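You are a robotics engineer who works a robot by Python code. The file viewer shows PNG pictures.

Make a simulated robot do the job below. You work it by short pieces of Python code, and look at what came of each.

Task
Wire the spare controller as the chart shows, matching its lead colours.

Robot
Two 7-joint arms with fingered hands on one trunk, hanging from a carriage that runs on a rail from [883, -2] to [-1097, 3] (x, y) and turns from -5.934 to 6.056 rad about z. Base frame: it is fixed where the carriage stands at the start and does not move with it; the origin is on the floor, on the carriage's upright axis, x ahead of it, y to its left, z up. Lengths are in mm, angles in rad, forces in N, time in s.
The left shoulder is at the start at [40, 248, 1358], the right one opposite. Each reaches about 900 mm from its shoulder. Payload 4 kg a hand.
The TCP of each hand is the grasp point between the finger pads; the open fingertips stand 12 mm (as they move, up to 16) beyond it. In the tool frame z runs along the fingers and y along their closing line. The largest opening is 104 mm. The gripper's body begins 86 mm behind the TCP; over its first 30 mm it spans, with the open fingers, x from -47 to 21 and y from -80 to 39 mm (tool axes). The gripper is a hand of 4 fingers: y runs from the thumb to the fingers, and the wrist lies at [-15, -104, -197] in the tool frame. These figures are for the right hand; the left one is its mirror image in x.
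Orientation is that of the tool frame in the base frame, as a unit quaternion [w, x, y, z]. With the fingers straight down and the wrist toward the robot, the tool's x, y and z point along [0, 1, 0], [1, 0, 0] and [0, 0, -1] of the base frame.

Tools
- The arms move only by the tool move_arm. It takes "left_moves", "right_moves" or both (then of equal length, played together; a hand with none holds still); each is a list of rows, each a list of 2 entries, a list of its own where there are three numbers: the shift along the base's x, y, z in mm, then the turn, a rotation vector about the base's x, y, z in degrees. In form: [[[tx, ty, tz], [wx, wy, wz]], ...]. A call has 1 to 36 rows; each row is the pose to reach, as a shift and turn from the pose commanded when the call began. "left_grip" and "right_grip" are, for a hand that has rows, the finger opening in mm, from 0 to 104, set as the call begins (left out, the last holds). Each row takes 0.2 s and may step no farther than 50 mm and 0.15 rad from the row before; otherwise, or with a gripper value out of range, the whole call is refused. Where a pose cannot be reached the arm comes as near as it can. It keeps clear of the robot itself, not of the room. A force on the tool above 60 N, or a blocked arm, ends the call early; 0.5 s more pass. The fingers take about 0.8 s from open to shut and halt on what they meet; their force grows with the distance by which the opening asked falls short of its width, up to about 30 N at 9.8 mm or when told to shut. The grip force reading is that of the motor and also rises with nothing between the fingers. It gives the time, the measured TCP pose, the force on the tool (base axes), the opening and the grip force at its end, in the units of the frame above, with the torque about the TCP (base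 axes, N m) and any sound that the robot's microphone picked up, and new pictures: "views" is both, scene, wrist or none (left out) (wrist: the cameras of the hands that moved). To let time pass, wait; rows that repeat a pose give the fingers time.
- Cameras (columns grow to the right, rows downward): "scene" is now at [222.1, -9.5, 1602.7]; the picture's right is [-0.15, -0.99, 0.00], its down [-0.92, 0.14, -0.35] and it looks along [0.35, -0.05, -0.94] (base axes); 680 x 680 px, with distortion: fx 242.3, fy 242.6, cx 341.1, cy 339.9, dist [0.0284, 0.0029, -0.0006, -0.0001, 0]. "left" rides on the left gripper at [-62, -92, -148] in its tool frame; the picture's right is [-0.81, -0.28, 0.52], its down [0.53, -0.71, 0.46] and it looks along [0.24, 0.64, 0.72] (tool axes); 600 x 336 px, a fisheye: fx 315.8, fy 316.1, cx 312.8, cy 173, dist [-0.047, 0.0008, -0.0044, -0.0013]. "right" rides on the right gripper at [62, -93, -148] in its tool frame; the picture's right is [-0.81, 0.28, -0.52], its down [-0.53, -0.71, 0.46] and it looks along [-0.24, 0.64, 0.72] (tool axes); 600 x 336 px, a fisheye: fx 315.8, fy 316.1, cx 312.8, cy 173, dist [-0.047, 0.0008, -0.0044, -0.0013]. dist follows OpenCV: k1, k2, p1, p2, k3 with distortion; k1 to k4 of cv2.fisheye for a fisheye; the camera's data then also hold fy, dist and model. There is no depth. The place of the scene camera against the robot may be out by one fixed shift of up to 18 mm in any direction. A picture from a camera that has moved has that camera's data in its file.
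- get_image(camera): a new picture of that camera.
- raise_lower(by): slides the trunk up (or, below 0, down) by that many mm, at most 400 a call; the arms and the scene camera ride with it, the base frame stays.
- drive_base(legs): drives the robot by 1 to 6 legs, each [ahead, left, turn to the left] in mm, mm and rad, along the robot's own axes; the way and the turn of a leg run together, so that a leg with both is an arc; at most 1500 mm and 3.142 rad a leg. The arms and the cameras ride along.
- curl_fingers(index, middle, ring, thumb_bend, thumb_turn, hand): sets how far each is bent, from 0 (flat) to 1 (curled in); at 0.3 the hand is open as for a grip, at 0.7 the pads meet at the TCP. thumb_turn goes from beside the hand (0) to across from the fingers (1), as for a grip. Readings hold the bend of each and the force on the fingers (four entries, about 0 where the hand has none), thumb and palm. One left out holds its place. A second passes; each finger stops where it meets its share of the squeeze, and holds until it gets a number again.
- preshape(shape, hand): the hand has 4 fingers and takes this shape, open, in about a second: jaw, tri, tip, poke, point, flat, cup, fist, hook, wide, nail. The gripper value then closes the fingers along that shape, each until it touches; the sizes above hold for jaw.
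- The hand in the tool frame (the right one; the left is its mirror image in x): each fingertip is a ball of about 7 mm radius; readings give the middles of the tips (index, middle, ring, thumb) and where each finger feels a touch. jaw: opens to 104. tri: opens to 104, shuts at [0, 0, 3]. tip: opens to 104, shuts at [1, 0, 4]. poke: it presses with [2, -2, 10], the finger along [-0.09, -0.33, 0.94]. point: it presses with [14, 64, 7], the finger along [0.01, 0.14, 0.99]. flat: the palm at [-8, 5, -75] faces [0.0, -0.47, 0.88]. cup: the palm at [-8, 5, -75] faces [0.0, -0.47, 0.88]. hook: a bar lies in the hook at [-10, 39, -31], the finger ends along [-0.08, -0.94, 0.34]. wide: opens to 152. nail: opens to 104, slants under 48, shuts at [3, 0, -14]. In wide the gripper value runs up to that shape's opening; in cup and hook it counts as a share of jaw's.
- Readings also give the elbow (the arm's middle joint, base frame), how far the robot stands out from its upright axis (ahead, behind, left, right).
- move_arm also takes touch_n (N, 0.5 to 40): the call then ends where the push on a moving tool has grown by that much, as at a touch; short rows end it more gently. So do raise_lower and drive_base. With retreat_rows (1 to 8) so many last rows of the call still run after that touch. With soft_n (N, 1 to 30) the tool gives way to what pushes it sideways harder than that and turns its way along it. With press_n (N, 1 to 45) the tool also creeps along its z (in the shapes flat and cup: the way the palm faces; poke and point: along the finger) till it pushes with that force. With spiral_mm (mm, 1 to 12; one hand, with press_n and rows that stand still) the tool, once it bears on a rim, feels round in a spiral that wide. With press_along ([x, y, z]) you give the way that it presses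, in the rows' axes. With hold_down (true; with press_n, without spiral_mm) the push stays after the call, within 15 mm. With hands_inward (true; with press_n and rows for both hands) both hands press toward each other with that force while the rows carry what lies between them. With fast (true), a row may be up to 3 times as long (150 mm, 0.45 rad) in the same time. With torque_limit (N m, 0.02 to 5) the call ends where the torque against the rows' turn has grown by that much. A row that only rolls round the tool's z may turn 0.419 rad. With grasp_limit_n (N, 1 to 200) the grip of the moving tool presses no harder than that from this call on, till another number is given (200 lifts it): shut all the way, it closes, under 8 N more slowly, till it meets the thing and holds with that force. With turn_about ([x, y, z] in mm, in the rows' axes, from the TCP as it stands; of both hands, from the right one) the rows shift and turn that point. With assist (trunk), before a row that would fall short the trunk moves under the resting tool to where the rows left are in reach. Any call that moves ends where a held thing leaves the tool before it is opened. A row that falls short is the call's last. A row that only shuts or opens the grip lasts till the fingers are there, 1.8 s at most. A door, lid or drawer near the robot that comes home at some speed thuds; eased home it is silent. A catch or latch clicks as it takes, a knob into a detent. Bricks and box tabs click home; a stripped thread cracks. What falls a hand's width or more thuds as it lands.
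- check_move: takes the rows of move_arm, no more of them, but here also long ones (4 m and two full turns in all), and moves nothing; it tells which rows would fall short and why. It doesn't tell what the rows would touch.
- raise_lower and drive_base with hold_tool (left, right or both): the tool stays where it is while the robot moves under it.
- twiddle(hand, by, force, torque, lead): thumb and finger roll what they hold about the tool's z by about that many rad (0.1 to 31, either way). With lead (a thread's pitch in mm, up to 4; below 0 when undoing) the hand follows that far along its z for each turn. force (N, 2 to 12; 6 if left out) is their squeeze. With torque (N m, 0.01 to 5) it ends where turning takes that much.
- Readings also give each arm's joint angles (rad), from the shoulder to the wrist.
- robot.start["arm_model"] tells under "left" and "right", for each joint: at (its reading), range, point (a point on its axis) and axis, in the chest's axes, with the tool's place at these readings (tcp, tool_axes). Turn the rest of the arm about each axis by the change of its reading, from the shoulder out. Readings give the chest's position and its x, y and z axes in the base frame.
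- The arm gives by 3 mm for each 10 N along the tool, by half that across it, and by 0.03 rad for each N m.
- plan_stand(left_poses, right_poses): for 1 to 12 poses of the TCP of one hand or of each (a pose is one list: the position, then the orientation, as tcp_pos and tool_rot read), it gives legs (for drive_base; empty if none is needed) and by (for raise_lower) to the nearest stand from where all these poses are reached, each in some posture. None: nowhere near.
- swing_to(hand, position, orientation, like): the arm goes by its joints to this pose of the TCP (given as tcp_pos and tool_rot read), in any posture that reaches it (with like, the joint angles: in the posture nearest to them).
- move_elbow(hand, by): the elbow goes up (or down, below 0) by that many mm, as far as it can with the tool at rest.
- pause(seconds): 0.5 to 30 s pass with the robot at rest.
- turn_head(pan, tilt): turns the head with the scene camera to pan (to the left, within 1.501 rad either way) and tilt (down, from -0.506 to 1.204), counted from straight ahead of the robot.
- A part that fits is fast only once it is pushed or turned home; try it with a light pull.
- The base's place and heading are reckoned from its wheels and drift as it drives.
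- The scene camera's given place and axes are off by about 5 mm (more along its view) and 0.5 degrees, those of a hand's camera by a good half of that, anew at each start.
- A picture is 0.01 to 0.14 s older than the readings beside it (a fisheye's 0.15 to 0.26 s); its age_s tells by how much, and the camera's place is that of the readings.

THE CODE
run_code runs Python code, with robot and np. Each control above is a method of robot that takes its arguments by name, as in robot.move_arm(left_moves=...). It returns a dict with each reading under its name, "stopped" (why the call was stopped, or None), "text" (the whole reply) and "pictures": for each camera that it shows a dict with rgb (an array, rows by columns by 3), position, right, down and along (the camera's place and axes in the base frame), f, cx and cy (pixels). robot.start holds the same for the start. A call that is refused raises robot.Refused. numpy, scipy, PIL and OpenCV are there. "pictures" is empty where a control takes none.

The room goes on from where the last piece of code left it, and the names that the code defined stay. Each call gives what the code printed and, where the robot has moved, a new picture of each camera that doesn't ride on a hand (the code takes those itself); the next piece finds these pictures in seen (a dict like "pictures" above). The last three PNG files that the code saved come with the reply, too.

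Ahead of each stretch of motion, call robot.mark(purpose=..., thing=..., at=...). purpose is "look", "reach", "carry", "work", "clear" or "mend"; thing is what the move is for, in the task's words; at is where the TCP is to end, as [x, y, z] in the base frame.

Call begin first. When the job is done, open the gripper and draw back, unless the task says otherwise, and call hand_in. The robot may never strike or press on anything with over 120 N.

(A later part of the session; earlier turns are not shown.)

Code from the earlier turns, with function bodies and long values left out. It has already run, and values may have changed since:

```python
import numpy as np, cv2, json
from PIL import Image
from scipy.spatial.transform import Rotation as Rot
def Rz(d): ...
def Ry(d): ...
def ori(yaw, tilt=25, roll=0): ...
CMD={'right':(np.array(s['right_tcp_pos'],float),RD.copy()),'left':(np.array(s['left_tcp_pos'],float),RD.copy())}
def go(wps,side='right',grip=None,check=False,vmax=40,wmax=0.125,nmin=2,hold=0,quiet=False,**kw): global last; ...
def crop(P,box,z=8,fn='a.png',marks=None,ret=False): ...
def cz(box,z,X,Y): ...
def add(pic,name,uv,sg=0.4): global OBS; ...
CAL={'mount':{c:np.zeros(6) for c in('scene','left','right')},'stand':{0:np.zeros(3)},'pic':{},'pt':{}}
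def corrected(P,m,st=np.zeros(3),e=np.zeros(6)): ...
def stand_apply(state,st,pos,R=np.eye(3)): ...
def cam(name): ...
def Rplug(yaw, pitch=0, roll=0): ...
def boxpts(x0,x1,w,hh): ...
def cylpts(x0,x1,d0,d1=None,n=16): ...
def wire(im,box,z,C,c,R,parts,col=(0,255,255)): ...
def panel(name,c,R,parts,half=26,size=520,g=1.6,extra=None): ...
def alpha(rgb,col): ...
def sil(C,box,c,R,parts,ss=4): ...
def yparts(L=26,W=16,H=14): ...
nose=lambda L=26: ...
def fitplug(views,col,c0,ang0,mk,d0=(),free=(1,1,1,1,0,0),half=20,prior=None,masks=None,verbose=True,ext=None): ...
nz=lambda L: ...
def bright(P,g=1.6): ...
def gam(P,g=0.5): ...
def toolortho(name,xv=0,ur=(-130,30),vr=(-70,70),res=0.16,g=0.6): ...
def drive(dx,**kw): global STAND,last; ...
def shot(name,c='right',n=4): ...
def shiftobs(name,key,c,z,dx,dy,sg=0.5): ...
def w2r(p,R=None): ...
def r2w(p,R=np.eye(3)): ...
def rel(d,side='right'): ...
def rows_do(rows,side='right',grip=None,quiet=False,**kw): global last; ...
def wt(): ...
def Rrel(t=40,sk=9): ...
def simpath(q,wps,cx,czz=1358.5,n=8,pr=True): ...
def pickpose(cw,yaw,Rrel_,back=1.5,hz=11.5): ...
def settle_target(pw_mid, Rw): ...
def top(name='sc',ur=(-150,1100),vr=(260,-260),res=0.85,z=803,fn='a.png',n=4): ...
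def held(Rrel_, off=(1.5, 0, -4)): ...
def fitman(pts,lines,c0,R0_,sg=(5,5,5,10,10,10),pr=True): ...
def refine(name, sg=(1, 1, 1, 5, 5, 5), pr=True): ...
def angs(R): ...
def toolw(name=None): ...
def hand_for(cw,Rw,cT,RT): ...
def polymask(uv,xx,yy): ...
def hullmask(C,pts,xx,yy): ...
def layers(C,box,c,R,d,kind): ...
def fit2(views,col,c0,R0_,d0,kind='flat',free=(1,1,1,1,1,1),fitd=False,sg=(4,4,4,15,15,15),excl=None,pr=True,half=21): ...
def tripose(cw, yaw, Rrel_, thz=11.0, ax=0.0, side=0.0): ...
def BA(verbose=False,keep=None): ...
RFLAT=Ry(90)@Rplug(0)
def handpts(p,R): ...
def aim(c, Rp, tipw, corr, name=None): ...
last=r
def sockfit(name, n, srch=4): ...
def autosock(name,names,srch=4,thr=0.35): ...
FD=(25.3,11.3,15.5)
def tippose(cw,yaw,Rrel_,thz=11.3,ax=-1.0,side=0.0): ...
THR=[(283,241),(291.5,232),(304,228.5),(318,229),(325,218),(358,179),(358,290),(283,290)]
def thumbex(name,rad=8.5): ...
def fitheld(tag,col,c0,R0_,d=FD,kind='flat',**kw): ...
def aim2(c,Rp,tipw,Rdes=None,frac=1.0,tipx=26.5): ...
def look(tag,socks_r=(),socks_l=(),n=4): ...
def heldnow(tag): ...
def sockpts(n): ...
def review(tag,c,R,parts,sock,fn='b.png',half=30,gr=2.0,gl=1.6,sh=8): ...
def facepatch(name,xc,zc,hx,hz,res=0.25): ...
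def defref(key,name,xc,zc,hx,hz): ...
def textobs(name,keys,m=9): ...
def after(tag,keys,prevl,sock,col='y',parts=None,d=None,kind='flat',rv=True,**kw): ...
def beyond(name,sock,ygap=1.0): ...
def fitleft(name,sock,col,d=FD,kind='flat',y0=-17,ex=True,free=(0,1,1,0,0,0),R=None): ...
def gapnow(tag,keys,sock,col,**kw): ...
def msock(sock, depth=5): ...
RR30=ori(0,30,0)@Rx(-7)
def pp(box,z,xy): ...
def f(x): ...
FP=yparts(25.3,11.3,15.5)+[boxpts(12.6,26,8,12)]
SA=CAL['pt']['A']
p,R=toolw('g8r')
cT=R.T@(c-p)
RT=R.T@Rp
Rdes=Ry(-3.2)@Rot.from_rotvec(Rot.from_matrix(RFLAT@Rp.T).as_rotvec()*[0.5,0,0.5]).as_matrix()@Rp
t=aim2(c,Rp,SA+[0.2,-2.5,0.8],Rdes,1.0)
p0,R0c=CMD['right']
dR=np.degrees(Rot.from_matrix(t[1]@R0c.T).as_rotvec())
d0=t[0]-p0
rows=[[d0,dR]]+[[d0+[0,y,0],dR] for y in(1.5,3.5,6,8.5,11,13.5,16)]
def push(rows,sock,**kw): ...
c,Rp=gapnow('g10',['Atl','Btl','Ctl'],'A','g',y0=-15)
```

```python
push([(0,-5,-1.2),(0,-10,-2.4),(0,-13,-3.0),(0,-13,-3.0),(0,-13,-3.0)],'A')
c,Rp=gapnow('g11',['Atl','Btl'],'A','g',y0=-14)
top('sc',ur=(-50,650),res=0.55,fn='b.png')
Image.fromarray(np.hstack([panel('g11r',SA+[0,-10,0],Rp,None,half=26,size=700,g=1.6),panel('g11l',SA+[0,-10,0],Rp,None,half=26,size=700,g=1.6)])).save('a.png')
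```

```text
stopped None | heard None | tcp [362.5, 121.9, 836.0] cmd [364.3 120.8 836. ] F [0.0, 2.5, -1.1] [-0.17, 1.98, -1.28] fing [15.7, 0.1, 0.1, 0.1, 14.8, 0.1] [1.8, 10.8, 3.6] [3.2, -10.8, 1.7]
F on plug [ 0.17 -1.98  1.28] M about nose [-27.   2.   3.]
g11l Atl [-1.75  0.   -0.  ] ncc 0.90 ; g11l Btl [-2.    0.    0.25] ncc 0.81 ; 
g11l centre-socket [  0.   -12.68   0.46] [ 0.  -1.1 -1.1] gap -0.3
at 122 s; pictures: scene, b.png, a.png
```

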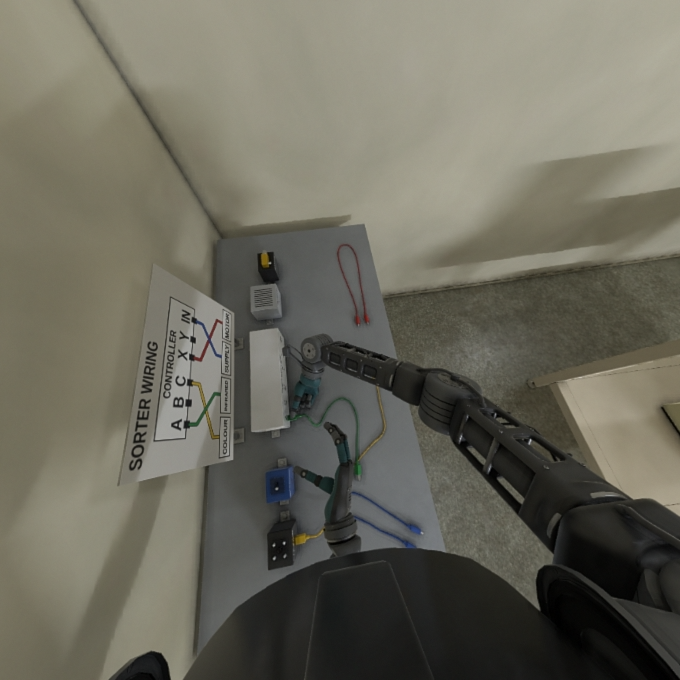

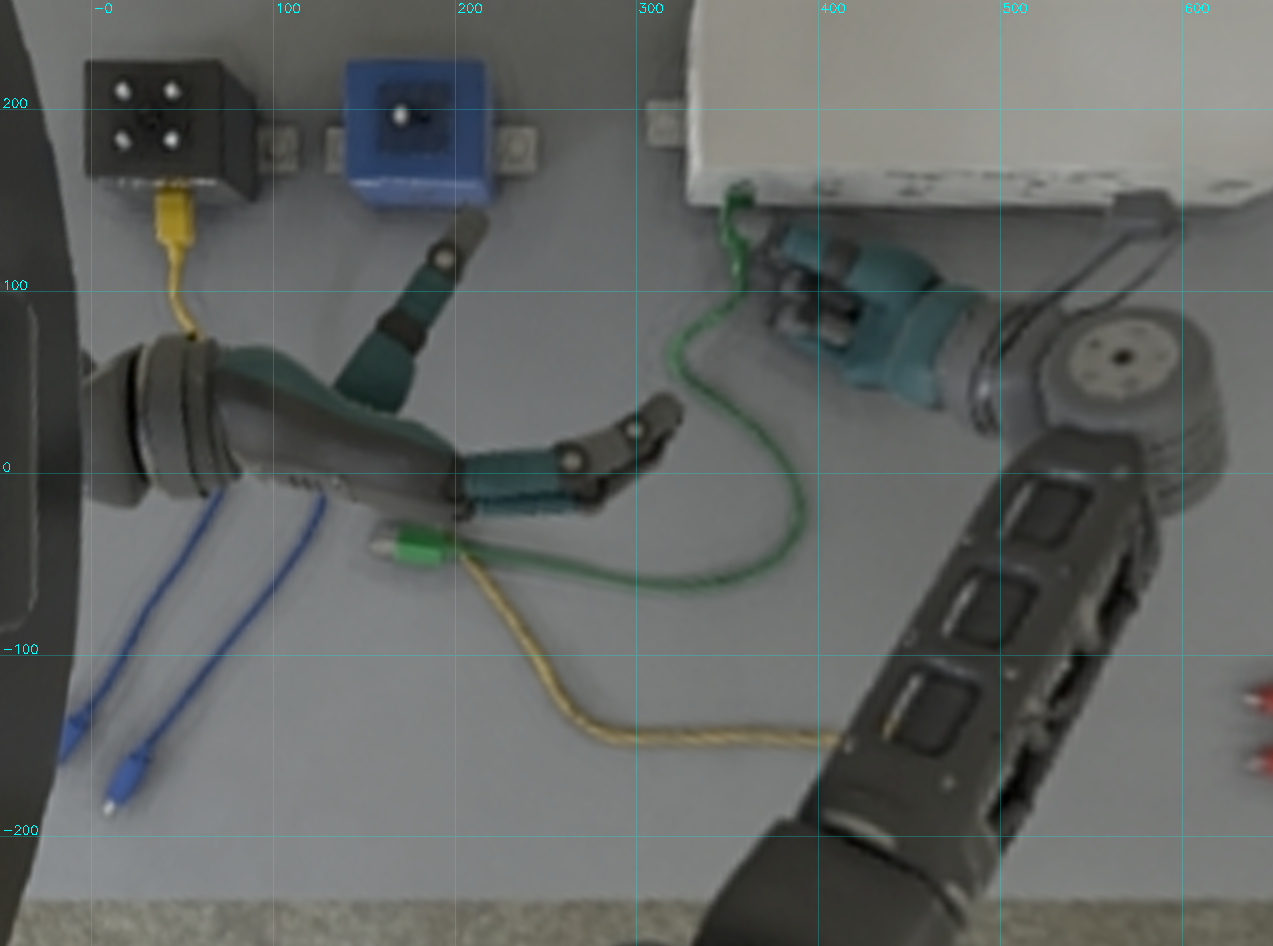

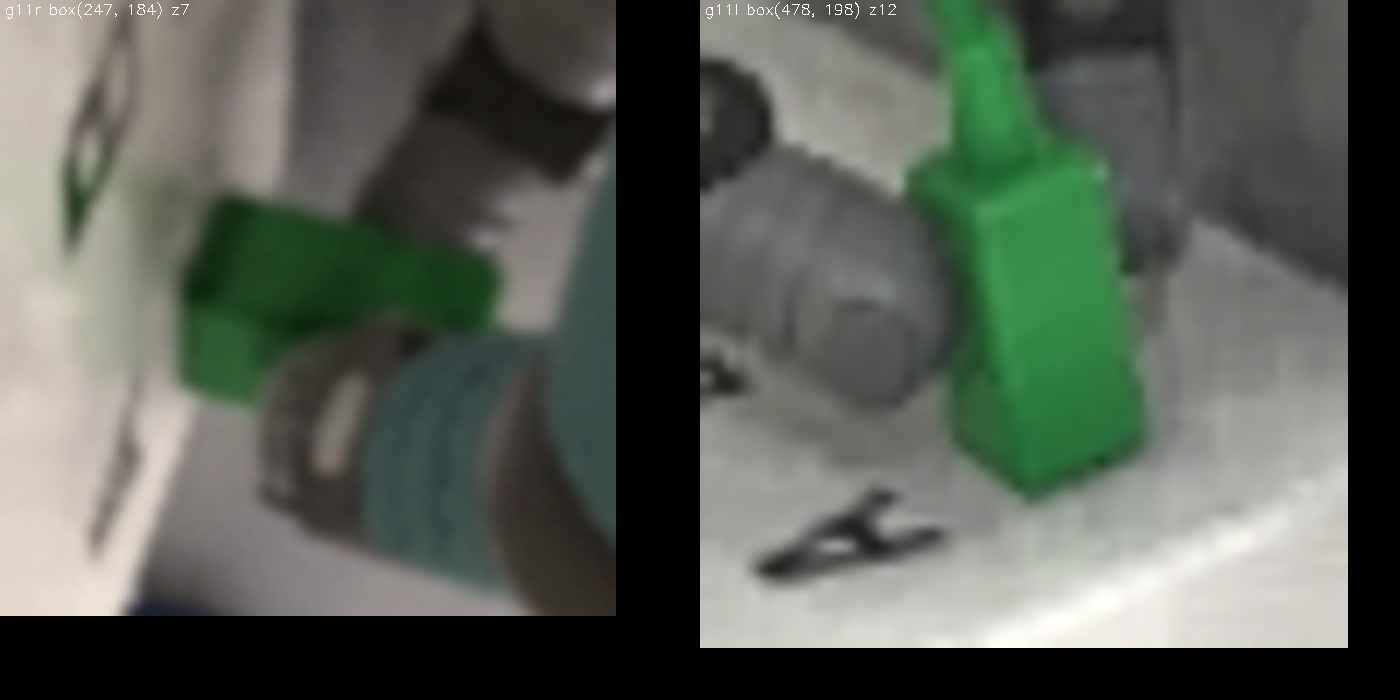

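```python
robot.mark(purpose='clear',thing='green lead, plug in port A',at=[410,50,895])
p0,R0c=CMD['right']
r=rows_do([[(0,1,0.3),(0,0,0)],[(0,1.2,0.5),(0,0,0)]],grip=14,quiet=True)
print(last['right_contact_force'],last['right_grip_width'],last['right_finger forces'])
r=go([(p0+[16,-1,1],R0c),(p0+[38,-10,6],R0c),((410,45,900),Rz(30)@Ry(52)@RR30)],vmax=25,quiet=True)
print(last['right_contact_force'],last['right_grip_width'],last['right_finger forces'])
c,Rp=gapnow('g12',['Atl','Btl','Ctl'],'A','g',y0=-14,ex=False)
robot.mark(purpose='reach',thing='green lead, second plug',at=[185,-40,814])
drive(-166)
look('h0'); autosock('h0l',('INF','B','C'),3); textobs('h0l',['INFt1','INFt2']); autosock('h0r',('INF','B','C'),5); textobs('h0r',['INFt1','INFt2','COLt1','COLt2']); BA()
top('sc',ur=(-50,650),res=0.55,fn='b.png')
Image.fromarray(np.hstack([cam('h0r')['rgb'],cam('h0l')['rgb']]).astype(np.uint8)).save('a.png')
```

```text
[0.5, -0.8, -0.1] 13.6 [0.1, 0.0, 0.0, 0.1, 0.2, 0.0]
[-0.4, -0.1, -0.3] 13.8 [0.0, 0.0, 0.0, 0.0, 0.1, 0.1]
g12l Atl [-1.25  0.   -1.25] ncc 0.96 ; g12l Btl [-1.25  0.   -1.25] ncc 0.98 ; g12l Ctl [-1.25  0.   -1.  ] ncc 0.96 ; 
g12l centre-socket [  0.   -12.6    0.36] [ 0.  -1.4 -1.2] gap -0.4
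time 127.2
stopped None
right_tcp_pos [245.0, 46.1, 900.9]
right_tool_rot [-0.381, 0.556, 0.71, -0.205]
right_contact_force [0.4, -0.5, -0.4]
right_ft_torque [-0.01, 0.02, 0.01]
right_grip_width 13.8
right_gripper_force 0.1
right_bend [0.64, 0.93, 0.95, 0.64, 1.0]
right_finger forces [0.1, 0.1, 0.0, 0.0, 0.1, 0.0]
right_fingertips [[-0.5, 13.9, 3.2], [-8.2, -3.6, -47.2], [-25.2, -6.9, -55.8], [-0.3, -15.1, 3.0]]
right_joint angles [0.873, 0.37, -1.447, 1.567, 1.265, -1.262, 0.991]
right_elbow [184.6, -339.1, 1166.3]
chest position [-97.9, 0.6, 1360.4]
robot x, y, heading [-99.9, 3.4, -0.002]
stands out [489.0, 296.0, 353.0, 406.0]
h0l: INF [0.  0.7] q0.04 ; B [-0.1  0.3] q0.46 REJ; C [0.3 0.1] q0.07 ; 
h0l INFt1 [-2.5   0.    0.75] ncc 0.84 ; h0l INFt2 [-2.75  0.    0.75] ncc 0.78 ; 
h0r: INF [-2.1  0.5] q0.04 ; B out; C out; 
h0r INFt1 [1.   0.   4.75] ncc 0.86 ; h0r INFt2 [0.25 0.   4.5 ] ncc 0.86 ; h0r COLt1 [4.   0.   5.25] ncc 0.66 REJ; h0r COLt2 [3.25 0.   5.  ] ncc 0.70 ; 
cost 75.8 mount {'scene': array([-0.91,  0.1 , -3.53,  1.26, -0.39, -1.98]), 'left': array([ 0.95,  1.35, -4.38,  0.64, -3.21,  1.09]), 'right': array([ 2.12,  2.49,  1.78, -0.85,  0.19,  2.8 ])} stand [1.59 0.01 1.28]
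{'A': array([357.6 , 143.8 , 837.99]), 'B': array([402.54, 143.73, 837.99]), 'C': array([447.58, 143.68, 837.98]), 'X': array([507.61, 143.68, 838.02]), 'Y': array([552.62, 143.76, 837.87]), 'IN': array([604.63, 143.76, 838.1 ]), 'INF': array([192.03, 143.84, 837.87]), 'SUP': array([762.8 , 143.78, 838.11]), 'COL': array([ 62.04, 143.83, 837.8 ])}
at 127 s; pictures: scene, b.png, a.png
```

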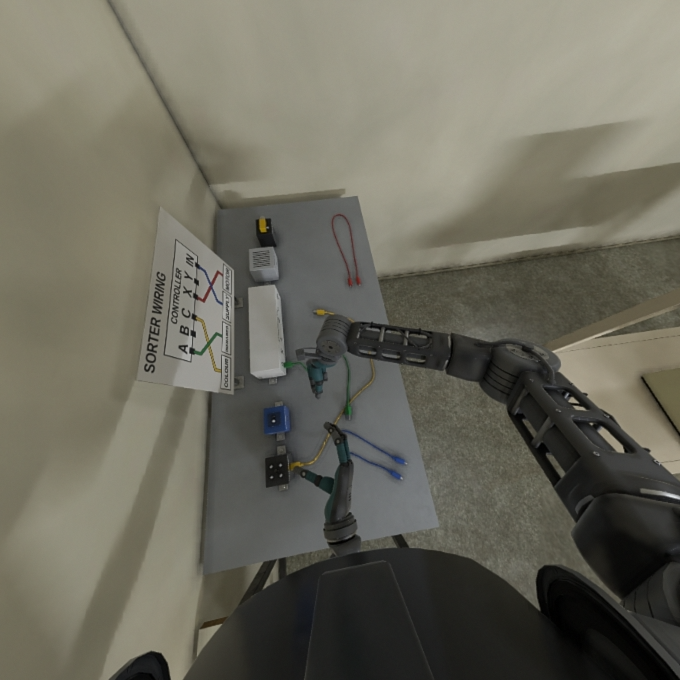

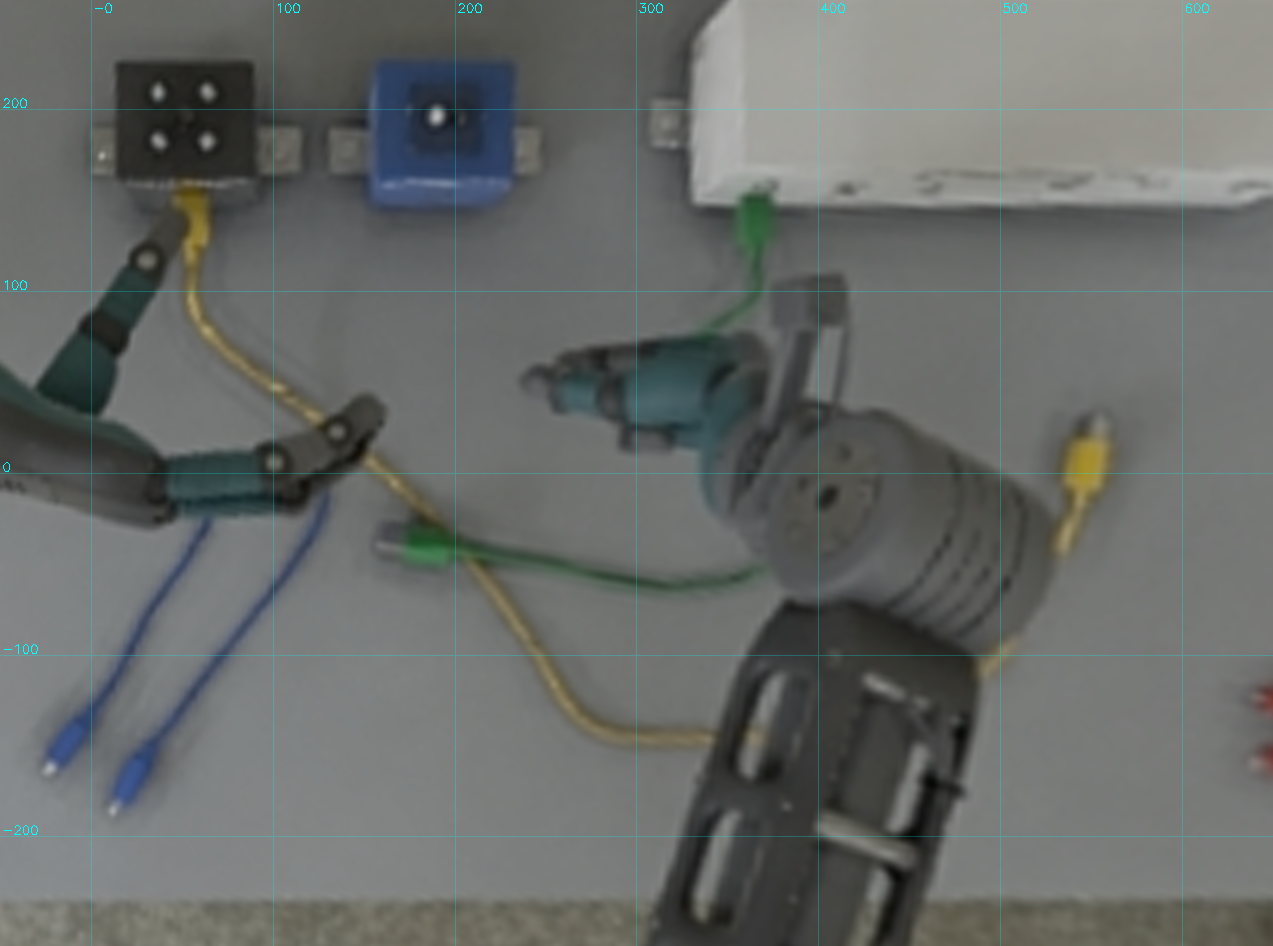

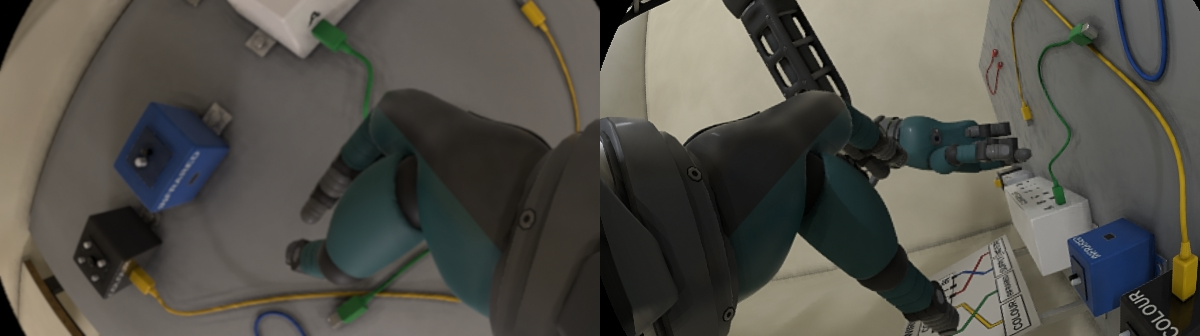

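```python
best=[]
for roll in(-60,-30,0,30,60,90):
    c,R,_=fit2(['h0r','h0l','sc'],'g',np.array([185,-40,813.]),Rplug(87,-10,roll),FD,sg=(4,4,4,15,15,15),half=19)
    print(roll,angs(R),R[:,2]); best.append((c,R))
c,R=best[1]
Image.fromarray(np.vstack([np.hstack([panel(n,c,R,P_,half=34,size=520,g=1.7) for n in('h0r','h0l','sc')]) for P_ in(FP,None)])).save('a.png')
```

```text
c [187.32 -40.75 811.31] moved [  2.32  -0.75  -1.69 -22.79   5.5   -5.28] dims (25.3, 11.3, 15.5) cost 13.0
-60 [85.  -6.1 52.9] [-0.14 -0.59  0.8 ]
c [187.33 -40.76 811.34] moved [ 2.33 -0.76 -1.66  6.1   3.19 -0.95] dims (25.3, 11.3, 15.5) cost 13.7
-30 [85.2 -6.4 53.6] [-0.14 -0.58  0.8 ]
c [187.33 -40.75 811.35] moved [ 2.33 -0.75 -1.65 36.    1.18  3.28] dims (25.3, 11.3, 15.5) cost 13.3
0 [85.1 -6.2 53.3] [-0.14 -0.58  0.8 ]
c [187.46 -41.12 812.39] moved [  2.46  -1.12  -0.61 -30.1    6.83  -6.77] dims (25.3, 11.3, 15.5) cost 19.0
30 [84.3 -5.4 29.1] [0.04 0.87 0.49]
c [187.47 -41.1  812.38] moved [ 2.47 -1.1  -0.62 -1.37  5.1  -3.15] dims (25.3, 11.3, 15.5) cost 18.5
60 [84.1 -5.  28.1] [0.05 0.88 0.47]
c [187.33 -41.1  812.14] moved [ 2.33 -1.1  -0.86 23.94  3.77 -0.76] dims (25.3, 11.3, 15.5) cost 18.3
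90 [83.3 -4.1 23.6] [0.08 0.91 0.4 ]
at 127 s; pictures: a.png
```

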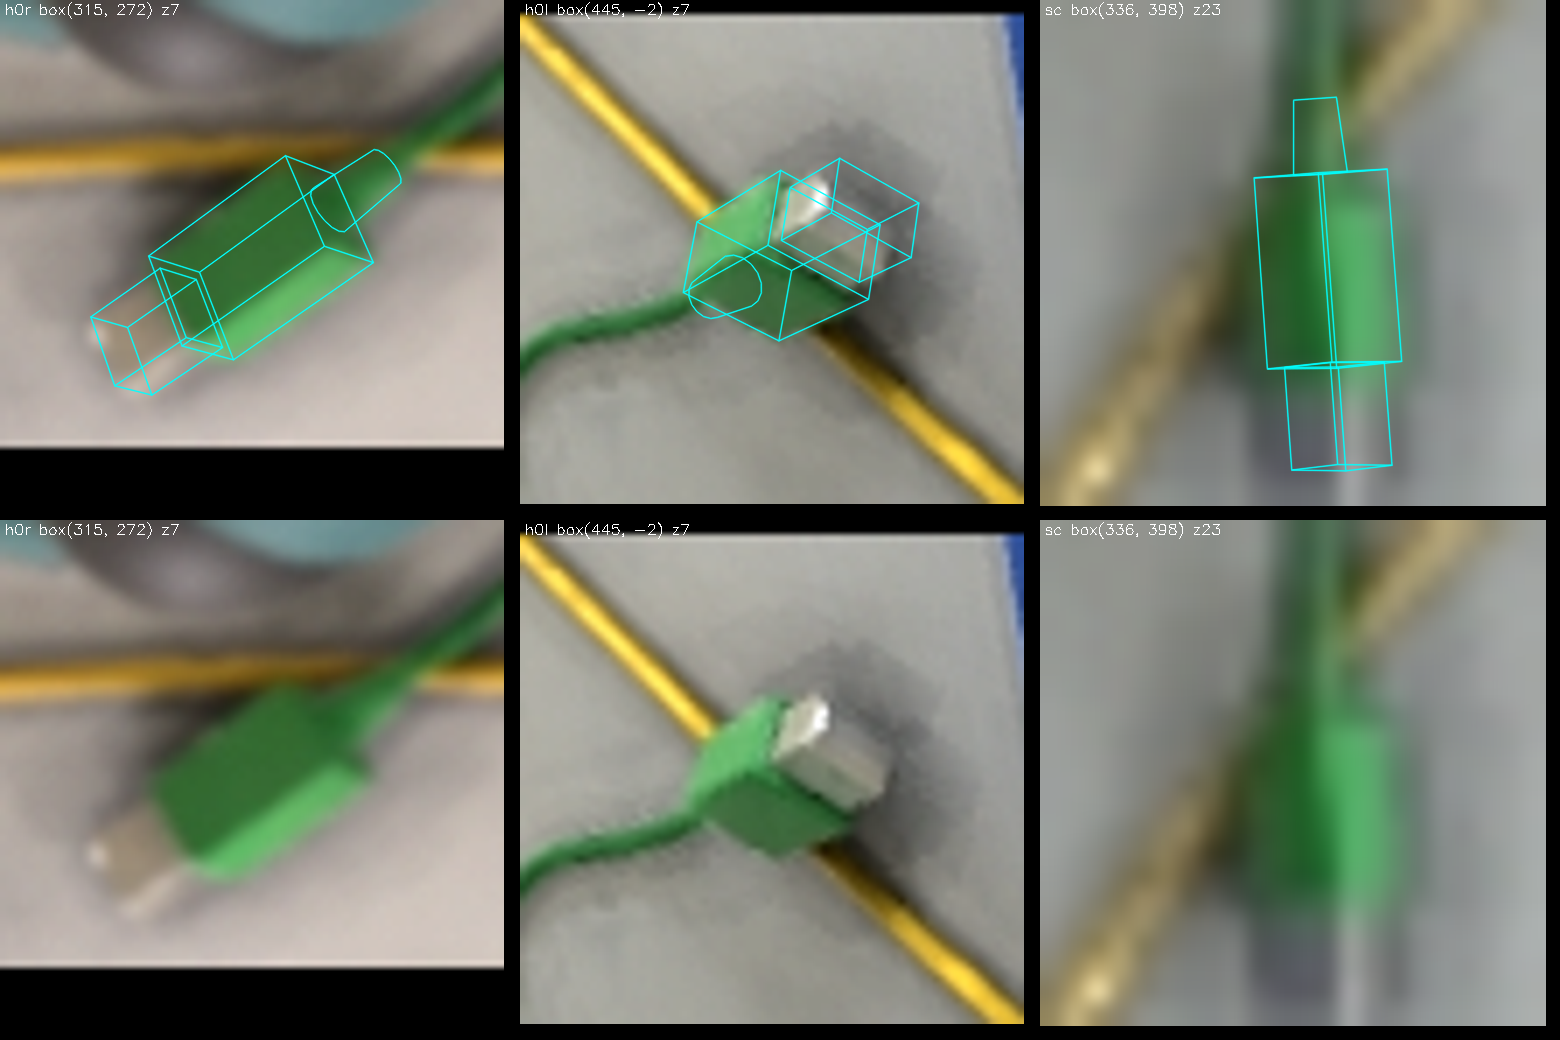

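```python
cGb,RGb=best[1]
RRb=Ry(-11)@ori(0,28,0)
pg,Rg=tippose(cGb,85.5,RRb,thz=10.5,ax=-2.5); print(pg)
wps=[((215,-15,870),Rz(70)@Ry(8)@ori(0,28,0)),(pg+[8,0,24],Rg)]
c=go(wps,check=True)
if 'every row' in c['text']:
    r=go(wps,grip=24,hold=1,quiet=True); print(wt(),last['right_grip_width'])
    look('h1',(),('INF',)); shot('sc','scene',4)
    c1,R1,_=fit2(['h1r'],'g',cGb,RGb,FD,free=(1,1,0,1,1,1),half=19,excl={'h1r':[THR]},sg=(4,4,4,8,8,8)); print(angs(R1))
    Image.fromarray(np.vstack([np.hstack([panel(n,cGb,RGb,P_,half=44,size=520,g=1.7,extra=wt()[[0,3]]) for n in('h1r','h1l','sc')]) for P_ in(FP,None)])).save('a.png')
```

```text
[190.1  -42.34 814.84]
12 rows: every row is in reach
right fingertips at the last pose, as now bent (base frame): [[198.0, -28.0, 839.0], [227.0, -56.0, 876.0], [246.0, -61.0, 875.0], [196.0, -57.0, 834.0]]
[[198.8  -22.98 839.48]
 [228.55 -55.61 875.6 ]
 [247.29 -60.22 874.61]
 [197.37 -61.22 833.38]] 23.0
h1l: INF [-1.8 -0.8] q0.03 ; 
h1l pic err [-0.3   0.29 -0.4  -0.44  3.63  2.9 ] res px [0. 0.]
c [190.8  -40.95 811.34] moved [ 3.47 -0.19  0.    8.5   9.63  3.63] dims (25.3, 11.3, 15.5) cost 3.8
[88.7  3.7 46. ]
at 131 s; pictures: scene, a.png
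```

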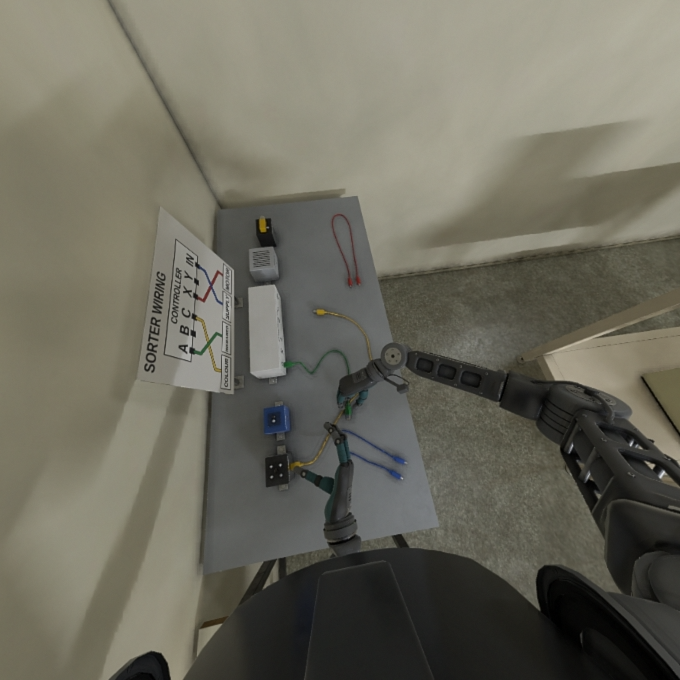

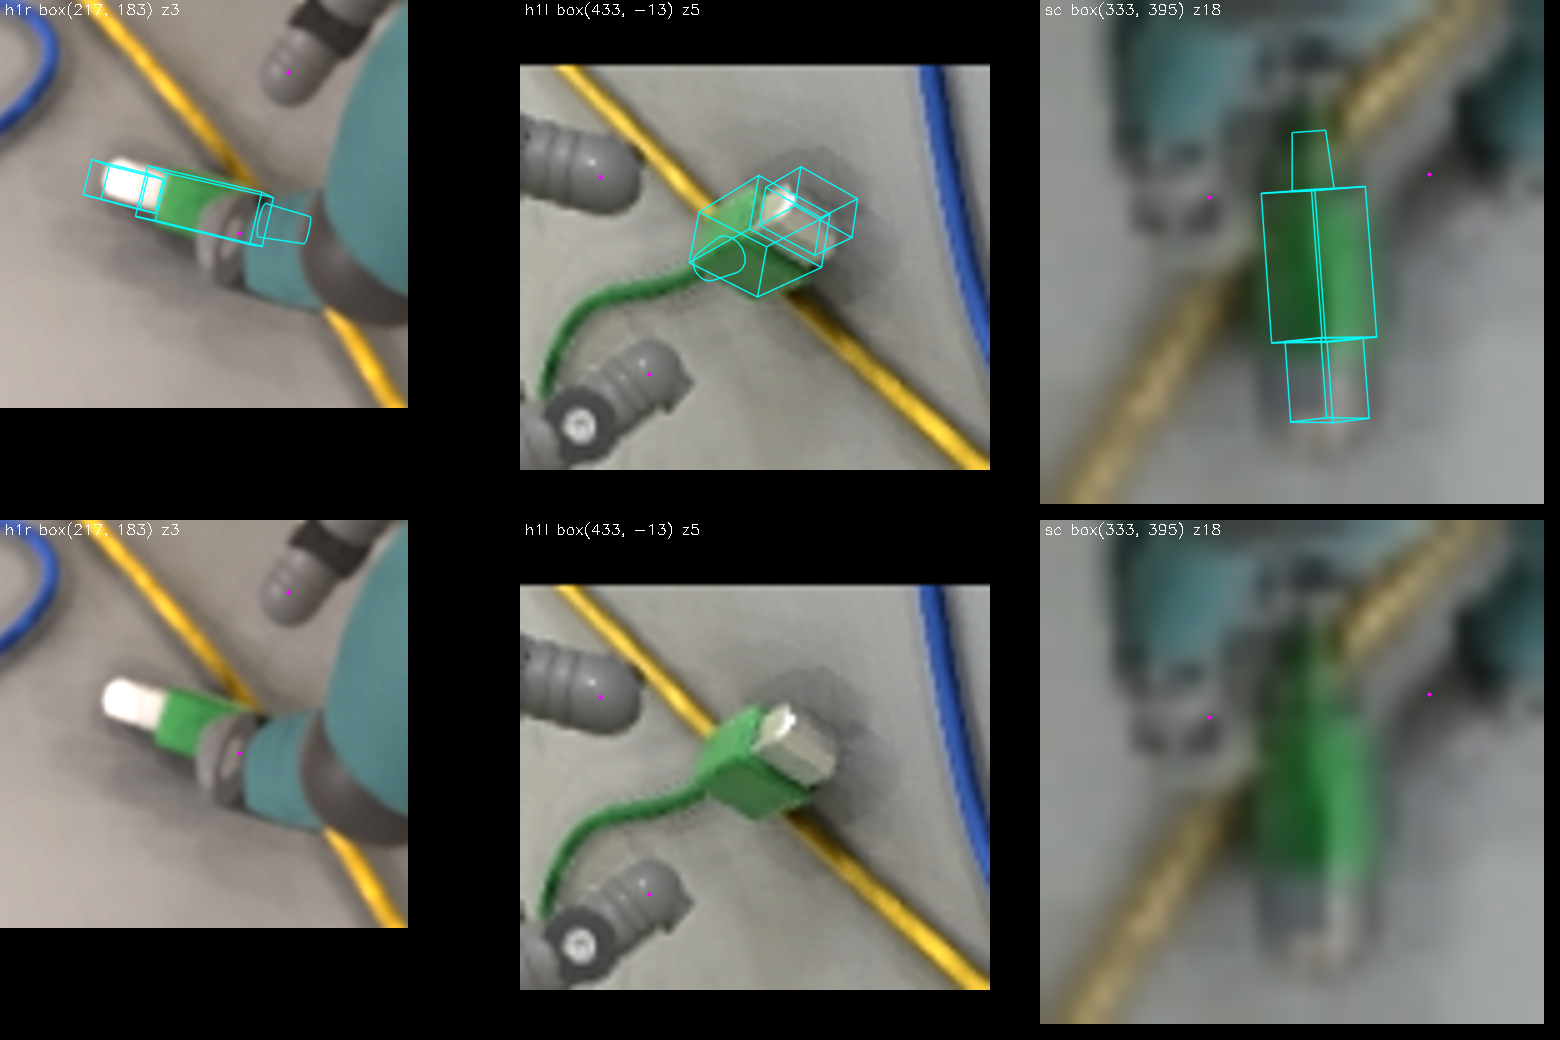

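```python
pg,Rg=tippose(cGb+[2.6,0.6,0],86,RRb,thz=8,ax=-2.5); print(pg)
r=go([(pg+[1,0,9],Rg),(pg,Rg)],vmax=5,touch_n=2.2,quiet=True); print(last['stopped'],wt(),last['right_finger forces'],last.get('right_touch'))
look('h2')
Image.fromarray(np.hstack([panel(n,cGb,RGb,None,half=36,size=700,g=1.7,extra=wt()[[0,3]]) for n in('h2r','h2l')])).save('a.png')
```

```text
[192.71 -41.7  812.34]
stopped in row 6 (right hand): the force on the tool changed by as much as was asked; the commanded pose now lies on the row's line, as far along as the tool got [[194.04 -22.7  816.22]
 [224.09 -55.16 852.24]
 [242.87 -59.62 851.22]
 [191.96 -60.87 809.53]] [0.0, 0.0, 0.0, 0.1, 0.8, 0.0] [None, None, None, [-5.2, -21.1, 11.4]]
at 133 s; pictures: scene, a.png
```

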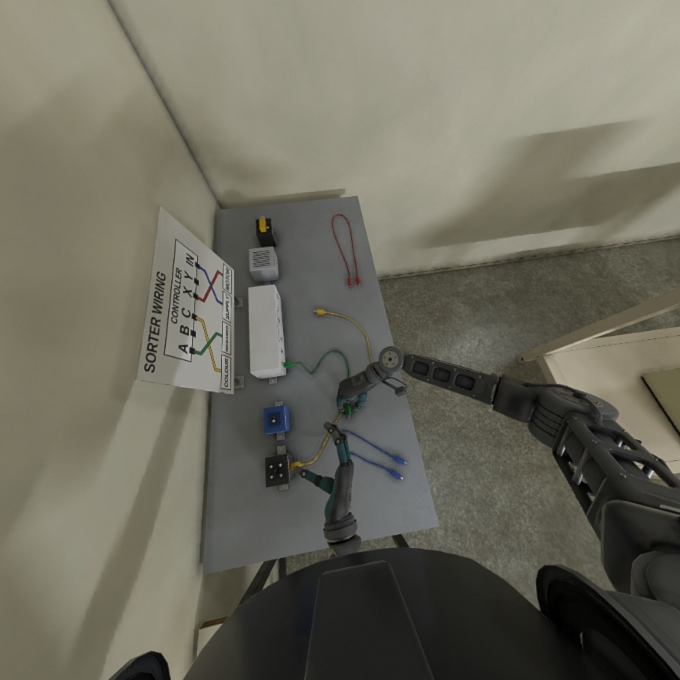

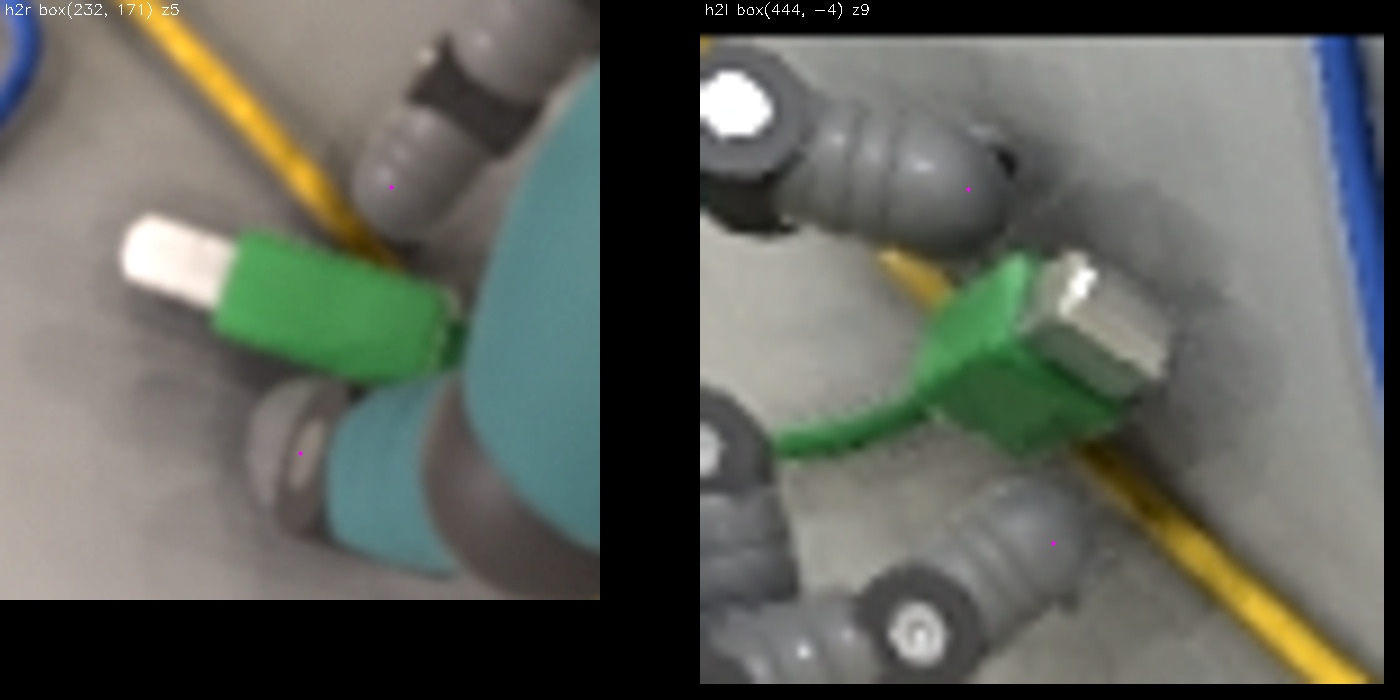

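```python
r=rows_do([[(0,0,0.3),(0,0,0)]]*4,grip=2.9,quiet=True)
print(last['right_grip_width'],last['right_finger forces'],last['right_fingertips'],last.get('right_touch'),last['right_contact_force'])
look('h3')
Image.fromarray(np.hstack([panel(n,cGb,RGb,None,half=36,size=700,g=1.7,extra=wt()[[0,3]]) for n in('h3r','h3l')])).save('a.png')
```

```text
8.5 [15.0, 0.0, 0.0, 0.1, 15.1, 0.0] [[3.8, 10.5, 4.5], [-7.9, -2.7, -57.2], [-25.3, -4.9, -64.4], [0.3, -12.2, 2.1]] [[2.0, 6.2, 4.5], None, None, [1.1, -6.9, 2.2]] [-0.1, -0.6, -1.1]
at 135 s; pictures: scene, a.png
```

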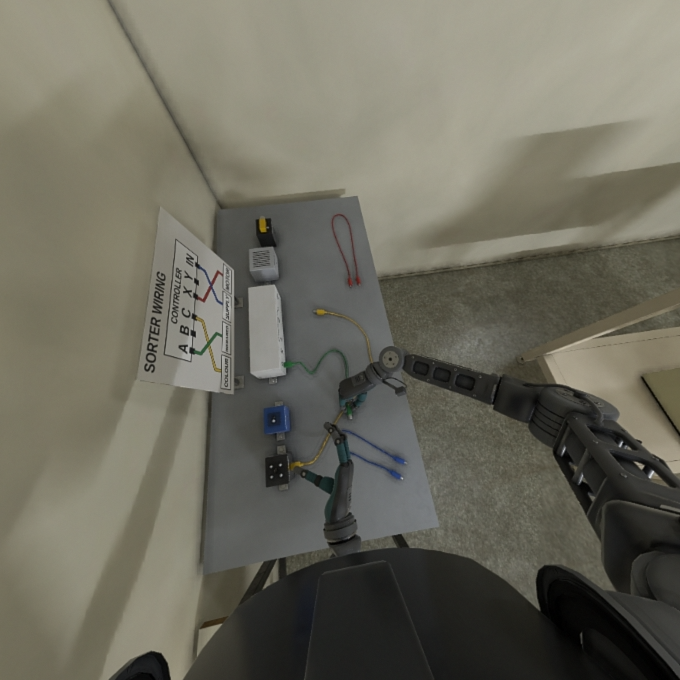

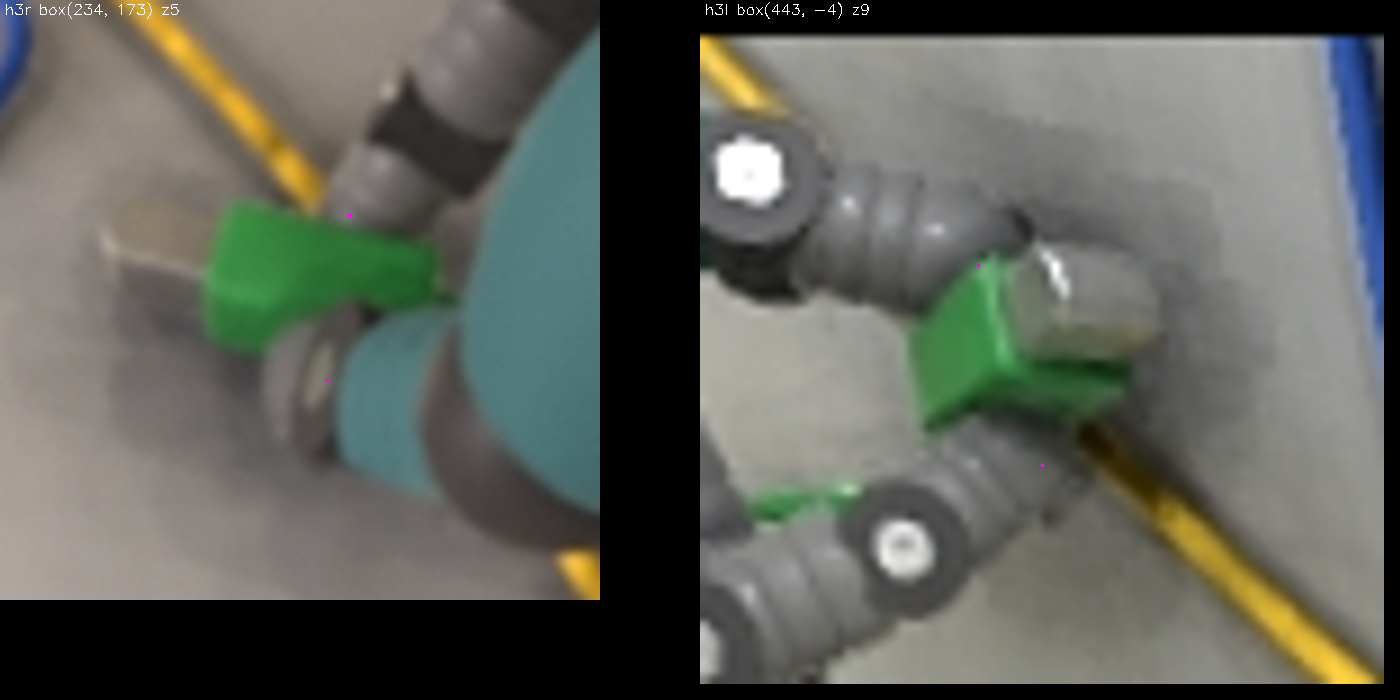

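```python
robot.mark(purpose='carry',thing='green lead, second plug to INFRARED',at=[198,122,838])
p,R=toolw('h3r'); c0=p+R@cT; R0_=R@RT
c,Rp=fitheld('h3','g',c0,R0_,sg=(3,3,3,10,10,10),half=17); print(angs(Rp))
cT=R.T@(c-p); RT=R.T@Rp; print(cT,RT)
SI=CAL['pt']['INF']
pp_,Rp_=hand_for(SI+[0,-48,10],RFLAT,cT,RT); print(pp_,Rp_, 'knuckle z',(pp_+Rp_@[-8.5,40.2,-75.4])[2]-10)
Image.fromarray(np.hstack([panel(n,c,Rp,FP,half=30,size=700,g=1.7) for n in('h3r','h3l')])).save('a.png')
```

```text
c [189.28 -41.6  813.95] moved [ 1.83 -1.08  1.86  4.26 -2.82 -3.88] dims (25.3, 11.3, 15.5) cost 8.6
[85.8 -2.6 75.9]
[ 1.87 -2.94  3.97] [[ 0.86 -0.03  0.51]
 [-0.01 -1.   -0.05]
 [ 0.51  0.04 -0.86]]
[192.86  91.81 844.82] [[ 0.51 -0.05 -0.86]
 [ 0.86 -0.01  0.51]
 [-0.03 -1.    0.04]] knuckle z 791.7019234347331
at 135 s; pictures: a.png
```

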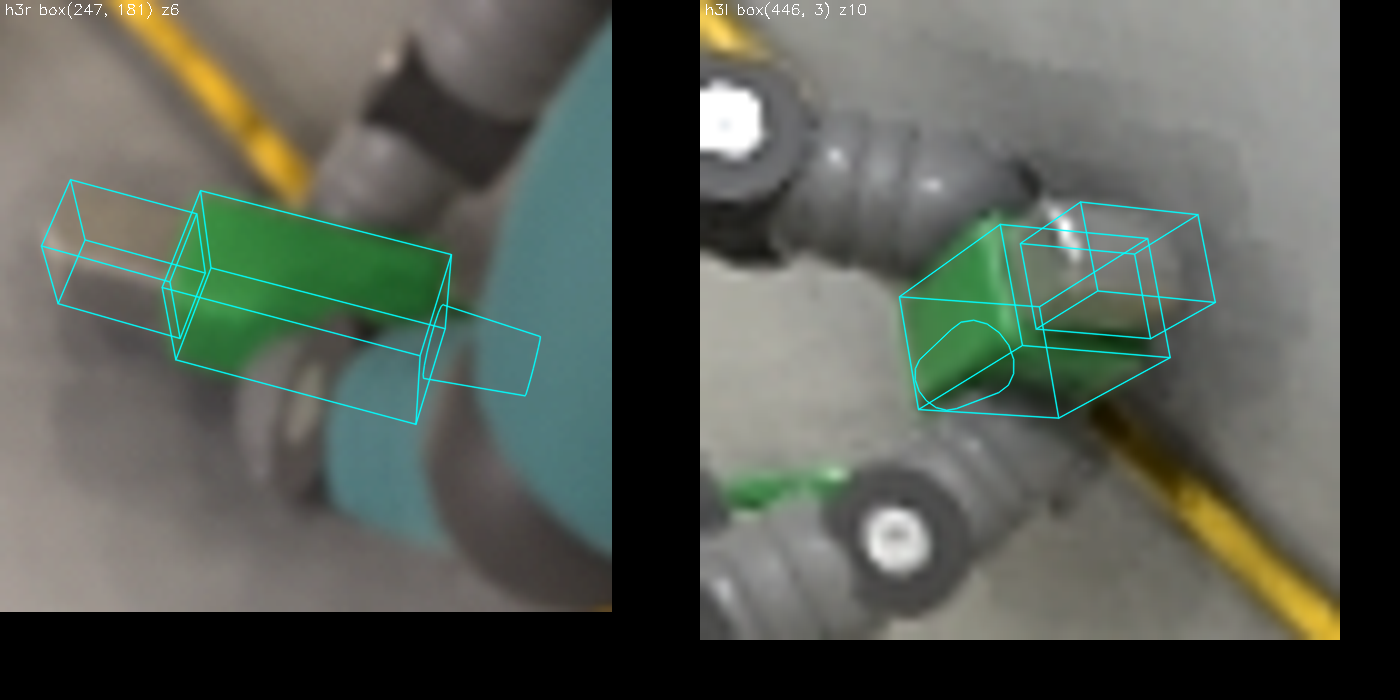

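```python
KN=np.array([-8.5,40.2,-75.4])
def knz(p,R): return (np.array(p)+R@KN)[2]
pp_,Rp_=hand_for(SI+[0,-47,6],Ry(-8.5)@RFLAT,cT,RT); print(pp_,Rp_[2],knz(pp_,Rp_)-6)
p0,R0c=CMD['right']
wps=[(p0+[0,2,22],R0c),((196,0,868),Rz(55)@Ry(18)@ori(0,29,0)),((198,55,872),Rz(14)@Ry(62)@ori(0,30,0)),(pp_,Rp_)]
c=go(wps,check=True)
if 'every row' in c['text']:
    r=go(wps,vmax=25,wmax=0.11,hold=1,quiet=True); print(last['right_contact_force'],last['right_finger forces'],last['right_fingertips'])
    look('h4',('INF',),('INF',)); textobs('h4l',['INFt1','INFt2']); refine('h4l'); textobs('h4r',['INFt1','INFt2']); refine('h4r')
    c0,R0_=heldnow('h4')
    c,Rp=fitheld('h4','g',c0,R0_,sg=(3,3,3,8,8,8),half=17); print(c-SI,angs(Rp))
    review('h4',c,Rp,FP,'INF',fn='a.png',sh=14,half=36)
    top('sc',ur=(-50,650),res=0.55,fn='b.png')
```

```text
[193.29  92.81 841.19] [ 0.04 -1.   -0.08] 801.1727645084537
19 rows: every row is in reach
right fingertips at the last pose, as now bent (base frame): [[192.0, 98.0, 831.0], [238.0, 57.0, 849.0], [236.0, 39.0, 851.0], [190.0, 95.0, 853.0]]
[0.2, 1.1, 0.1] [15.7, 0.0, 0.1, 0.0, 15.7, 0.1] [[3.5, 9.6, 4.1], [-8.2, -2.8, -59.1], [-24.9, -4.4, -66.6], [0.3, -12.2, 2.1]]
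h4r: INF [-1.9 -2.1] q0.03 ; 
h4r pic err [-0.49 -0.7   0.21 -1.51  2.17  3.52] res px [0. 0.]
h4l: INF [-1.7 -0.7] q0.05 ; 
h4l pic err [-0.28  0.25 -0.38 -0.47  3.41  2.59] res px [0. 0.]
h4l INFt1 [-1.75  0.    0.25] ncc 0.85 ; h4l INFt2 [-2.  0. -0.] ncc 0.82 ; 
h4l pic err [-0.43  0.17 -0.4  -0.29  2.9   2.41] res px [ 0.1  0.   0.1 -0.  -0.2 -0. ]
h4r INFt1 [1.   0.   1.25] ncc 0.89 ; h4r INFt2 [1.25 0.   1.25] ncc 0.90 ; 
h4r pic err [-1.76 -0.6  -0.76  0.25  0.91  2.77] res px [-0.3  0.2  0.1 -0.2  0.2  0. ]
c [187.84  99.75 844.41] moved [-0.64  0.35  0.09  7.21  0.58 -1.93] dims (25.3, 11.3, 15.5) cost 3.5
[ -4.19 -44.09   6.54] [-1.7  7.   7.8]
at 140 s; pictures: scene, a.png, b.png
```

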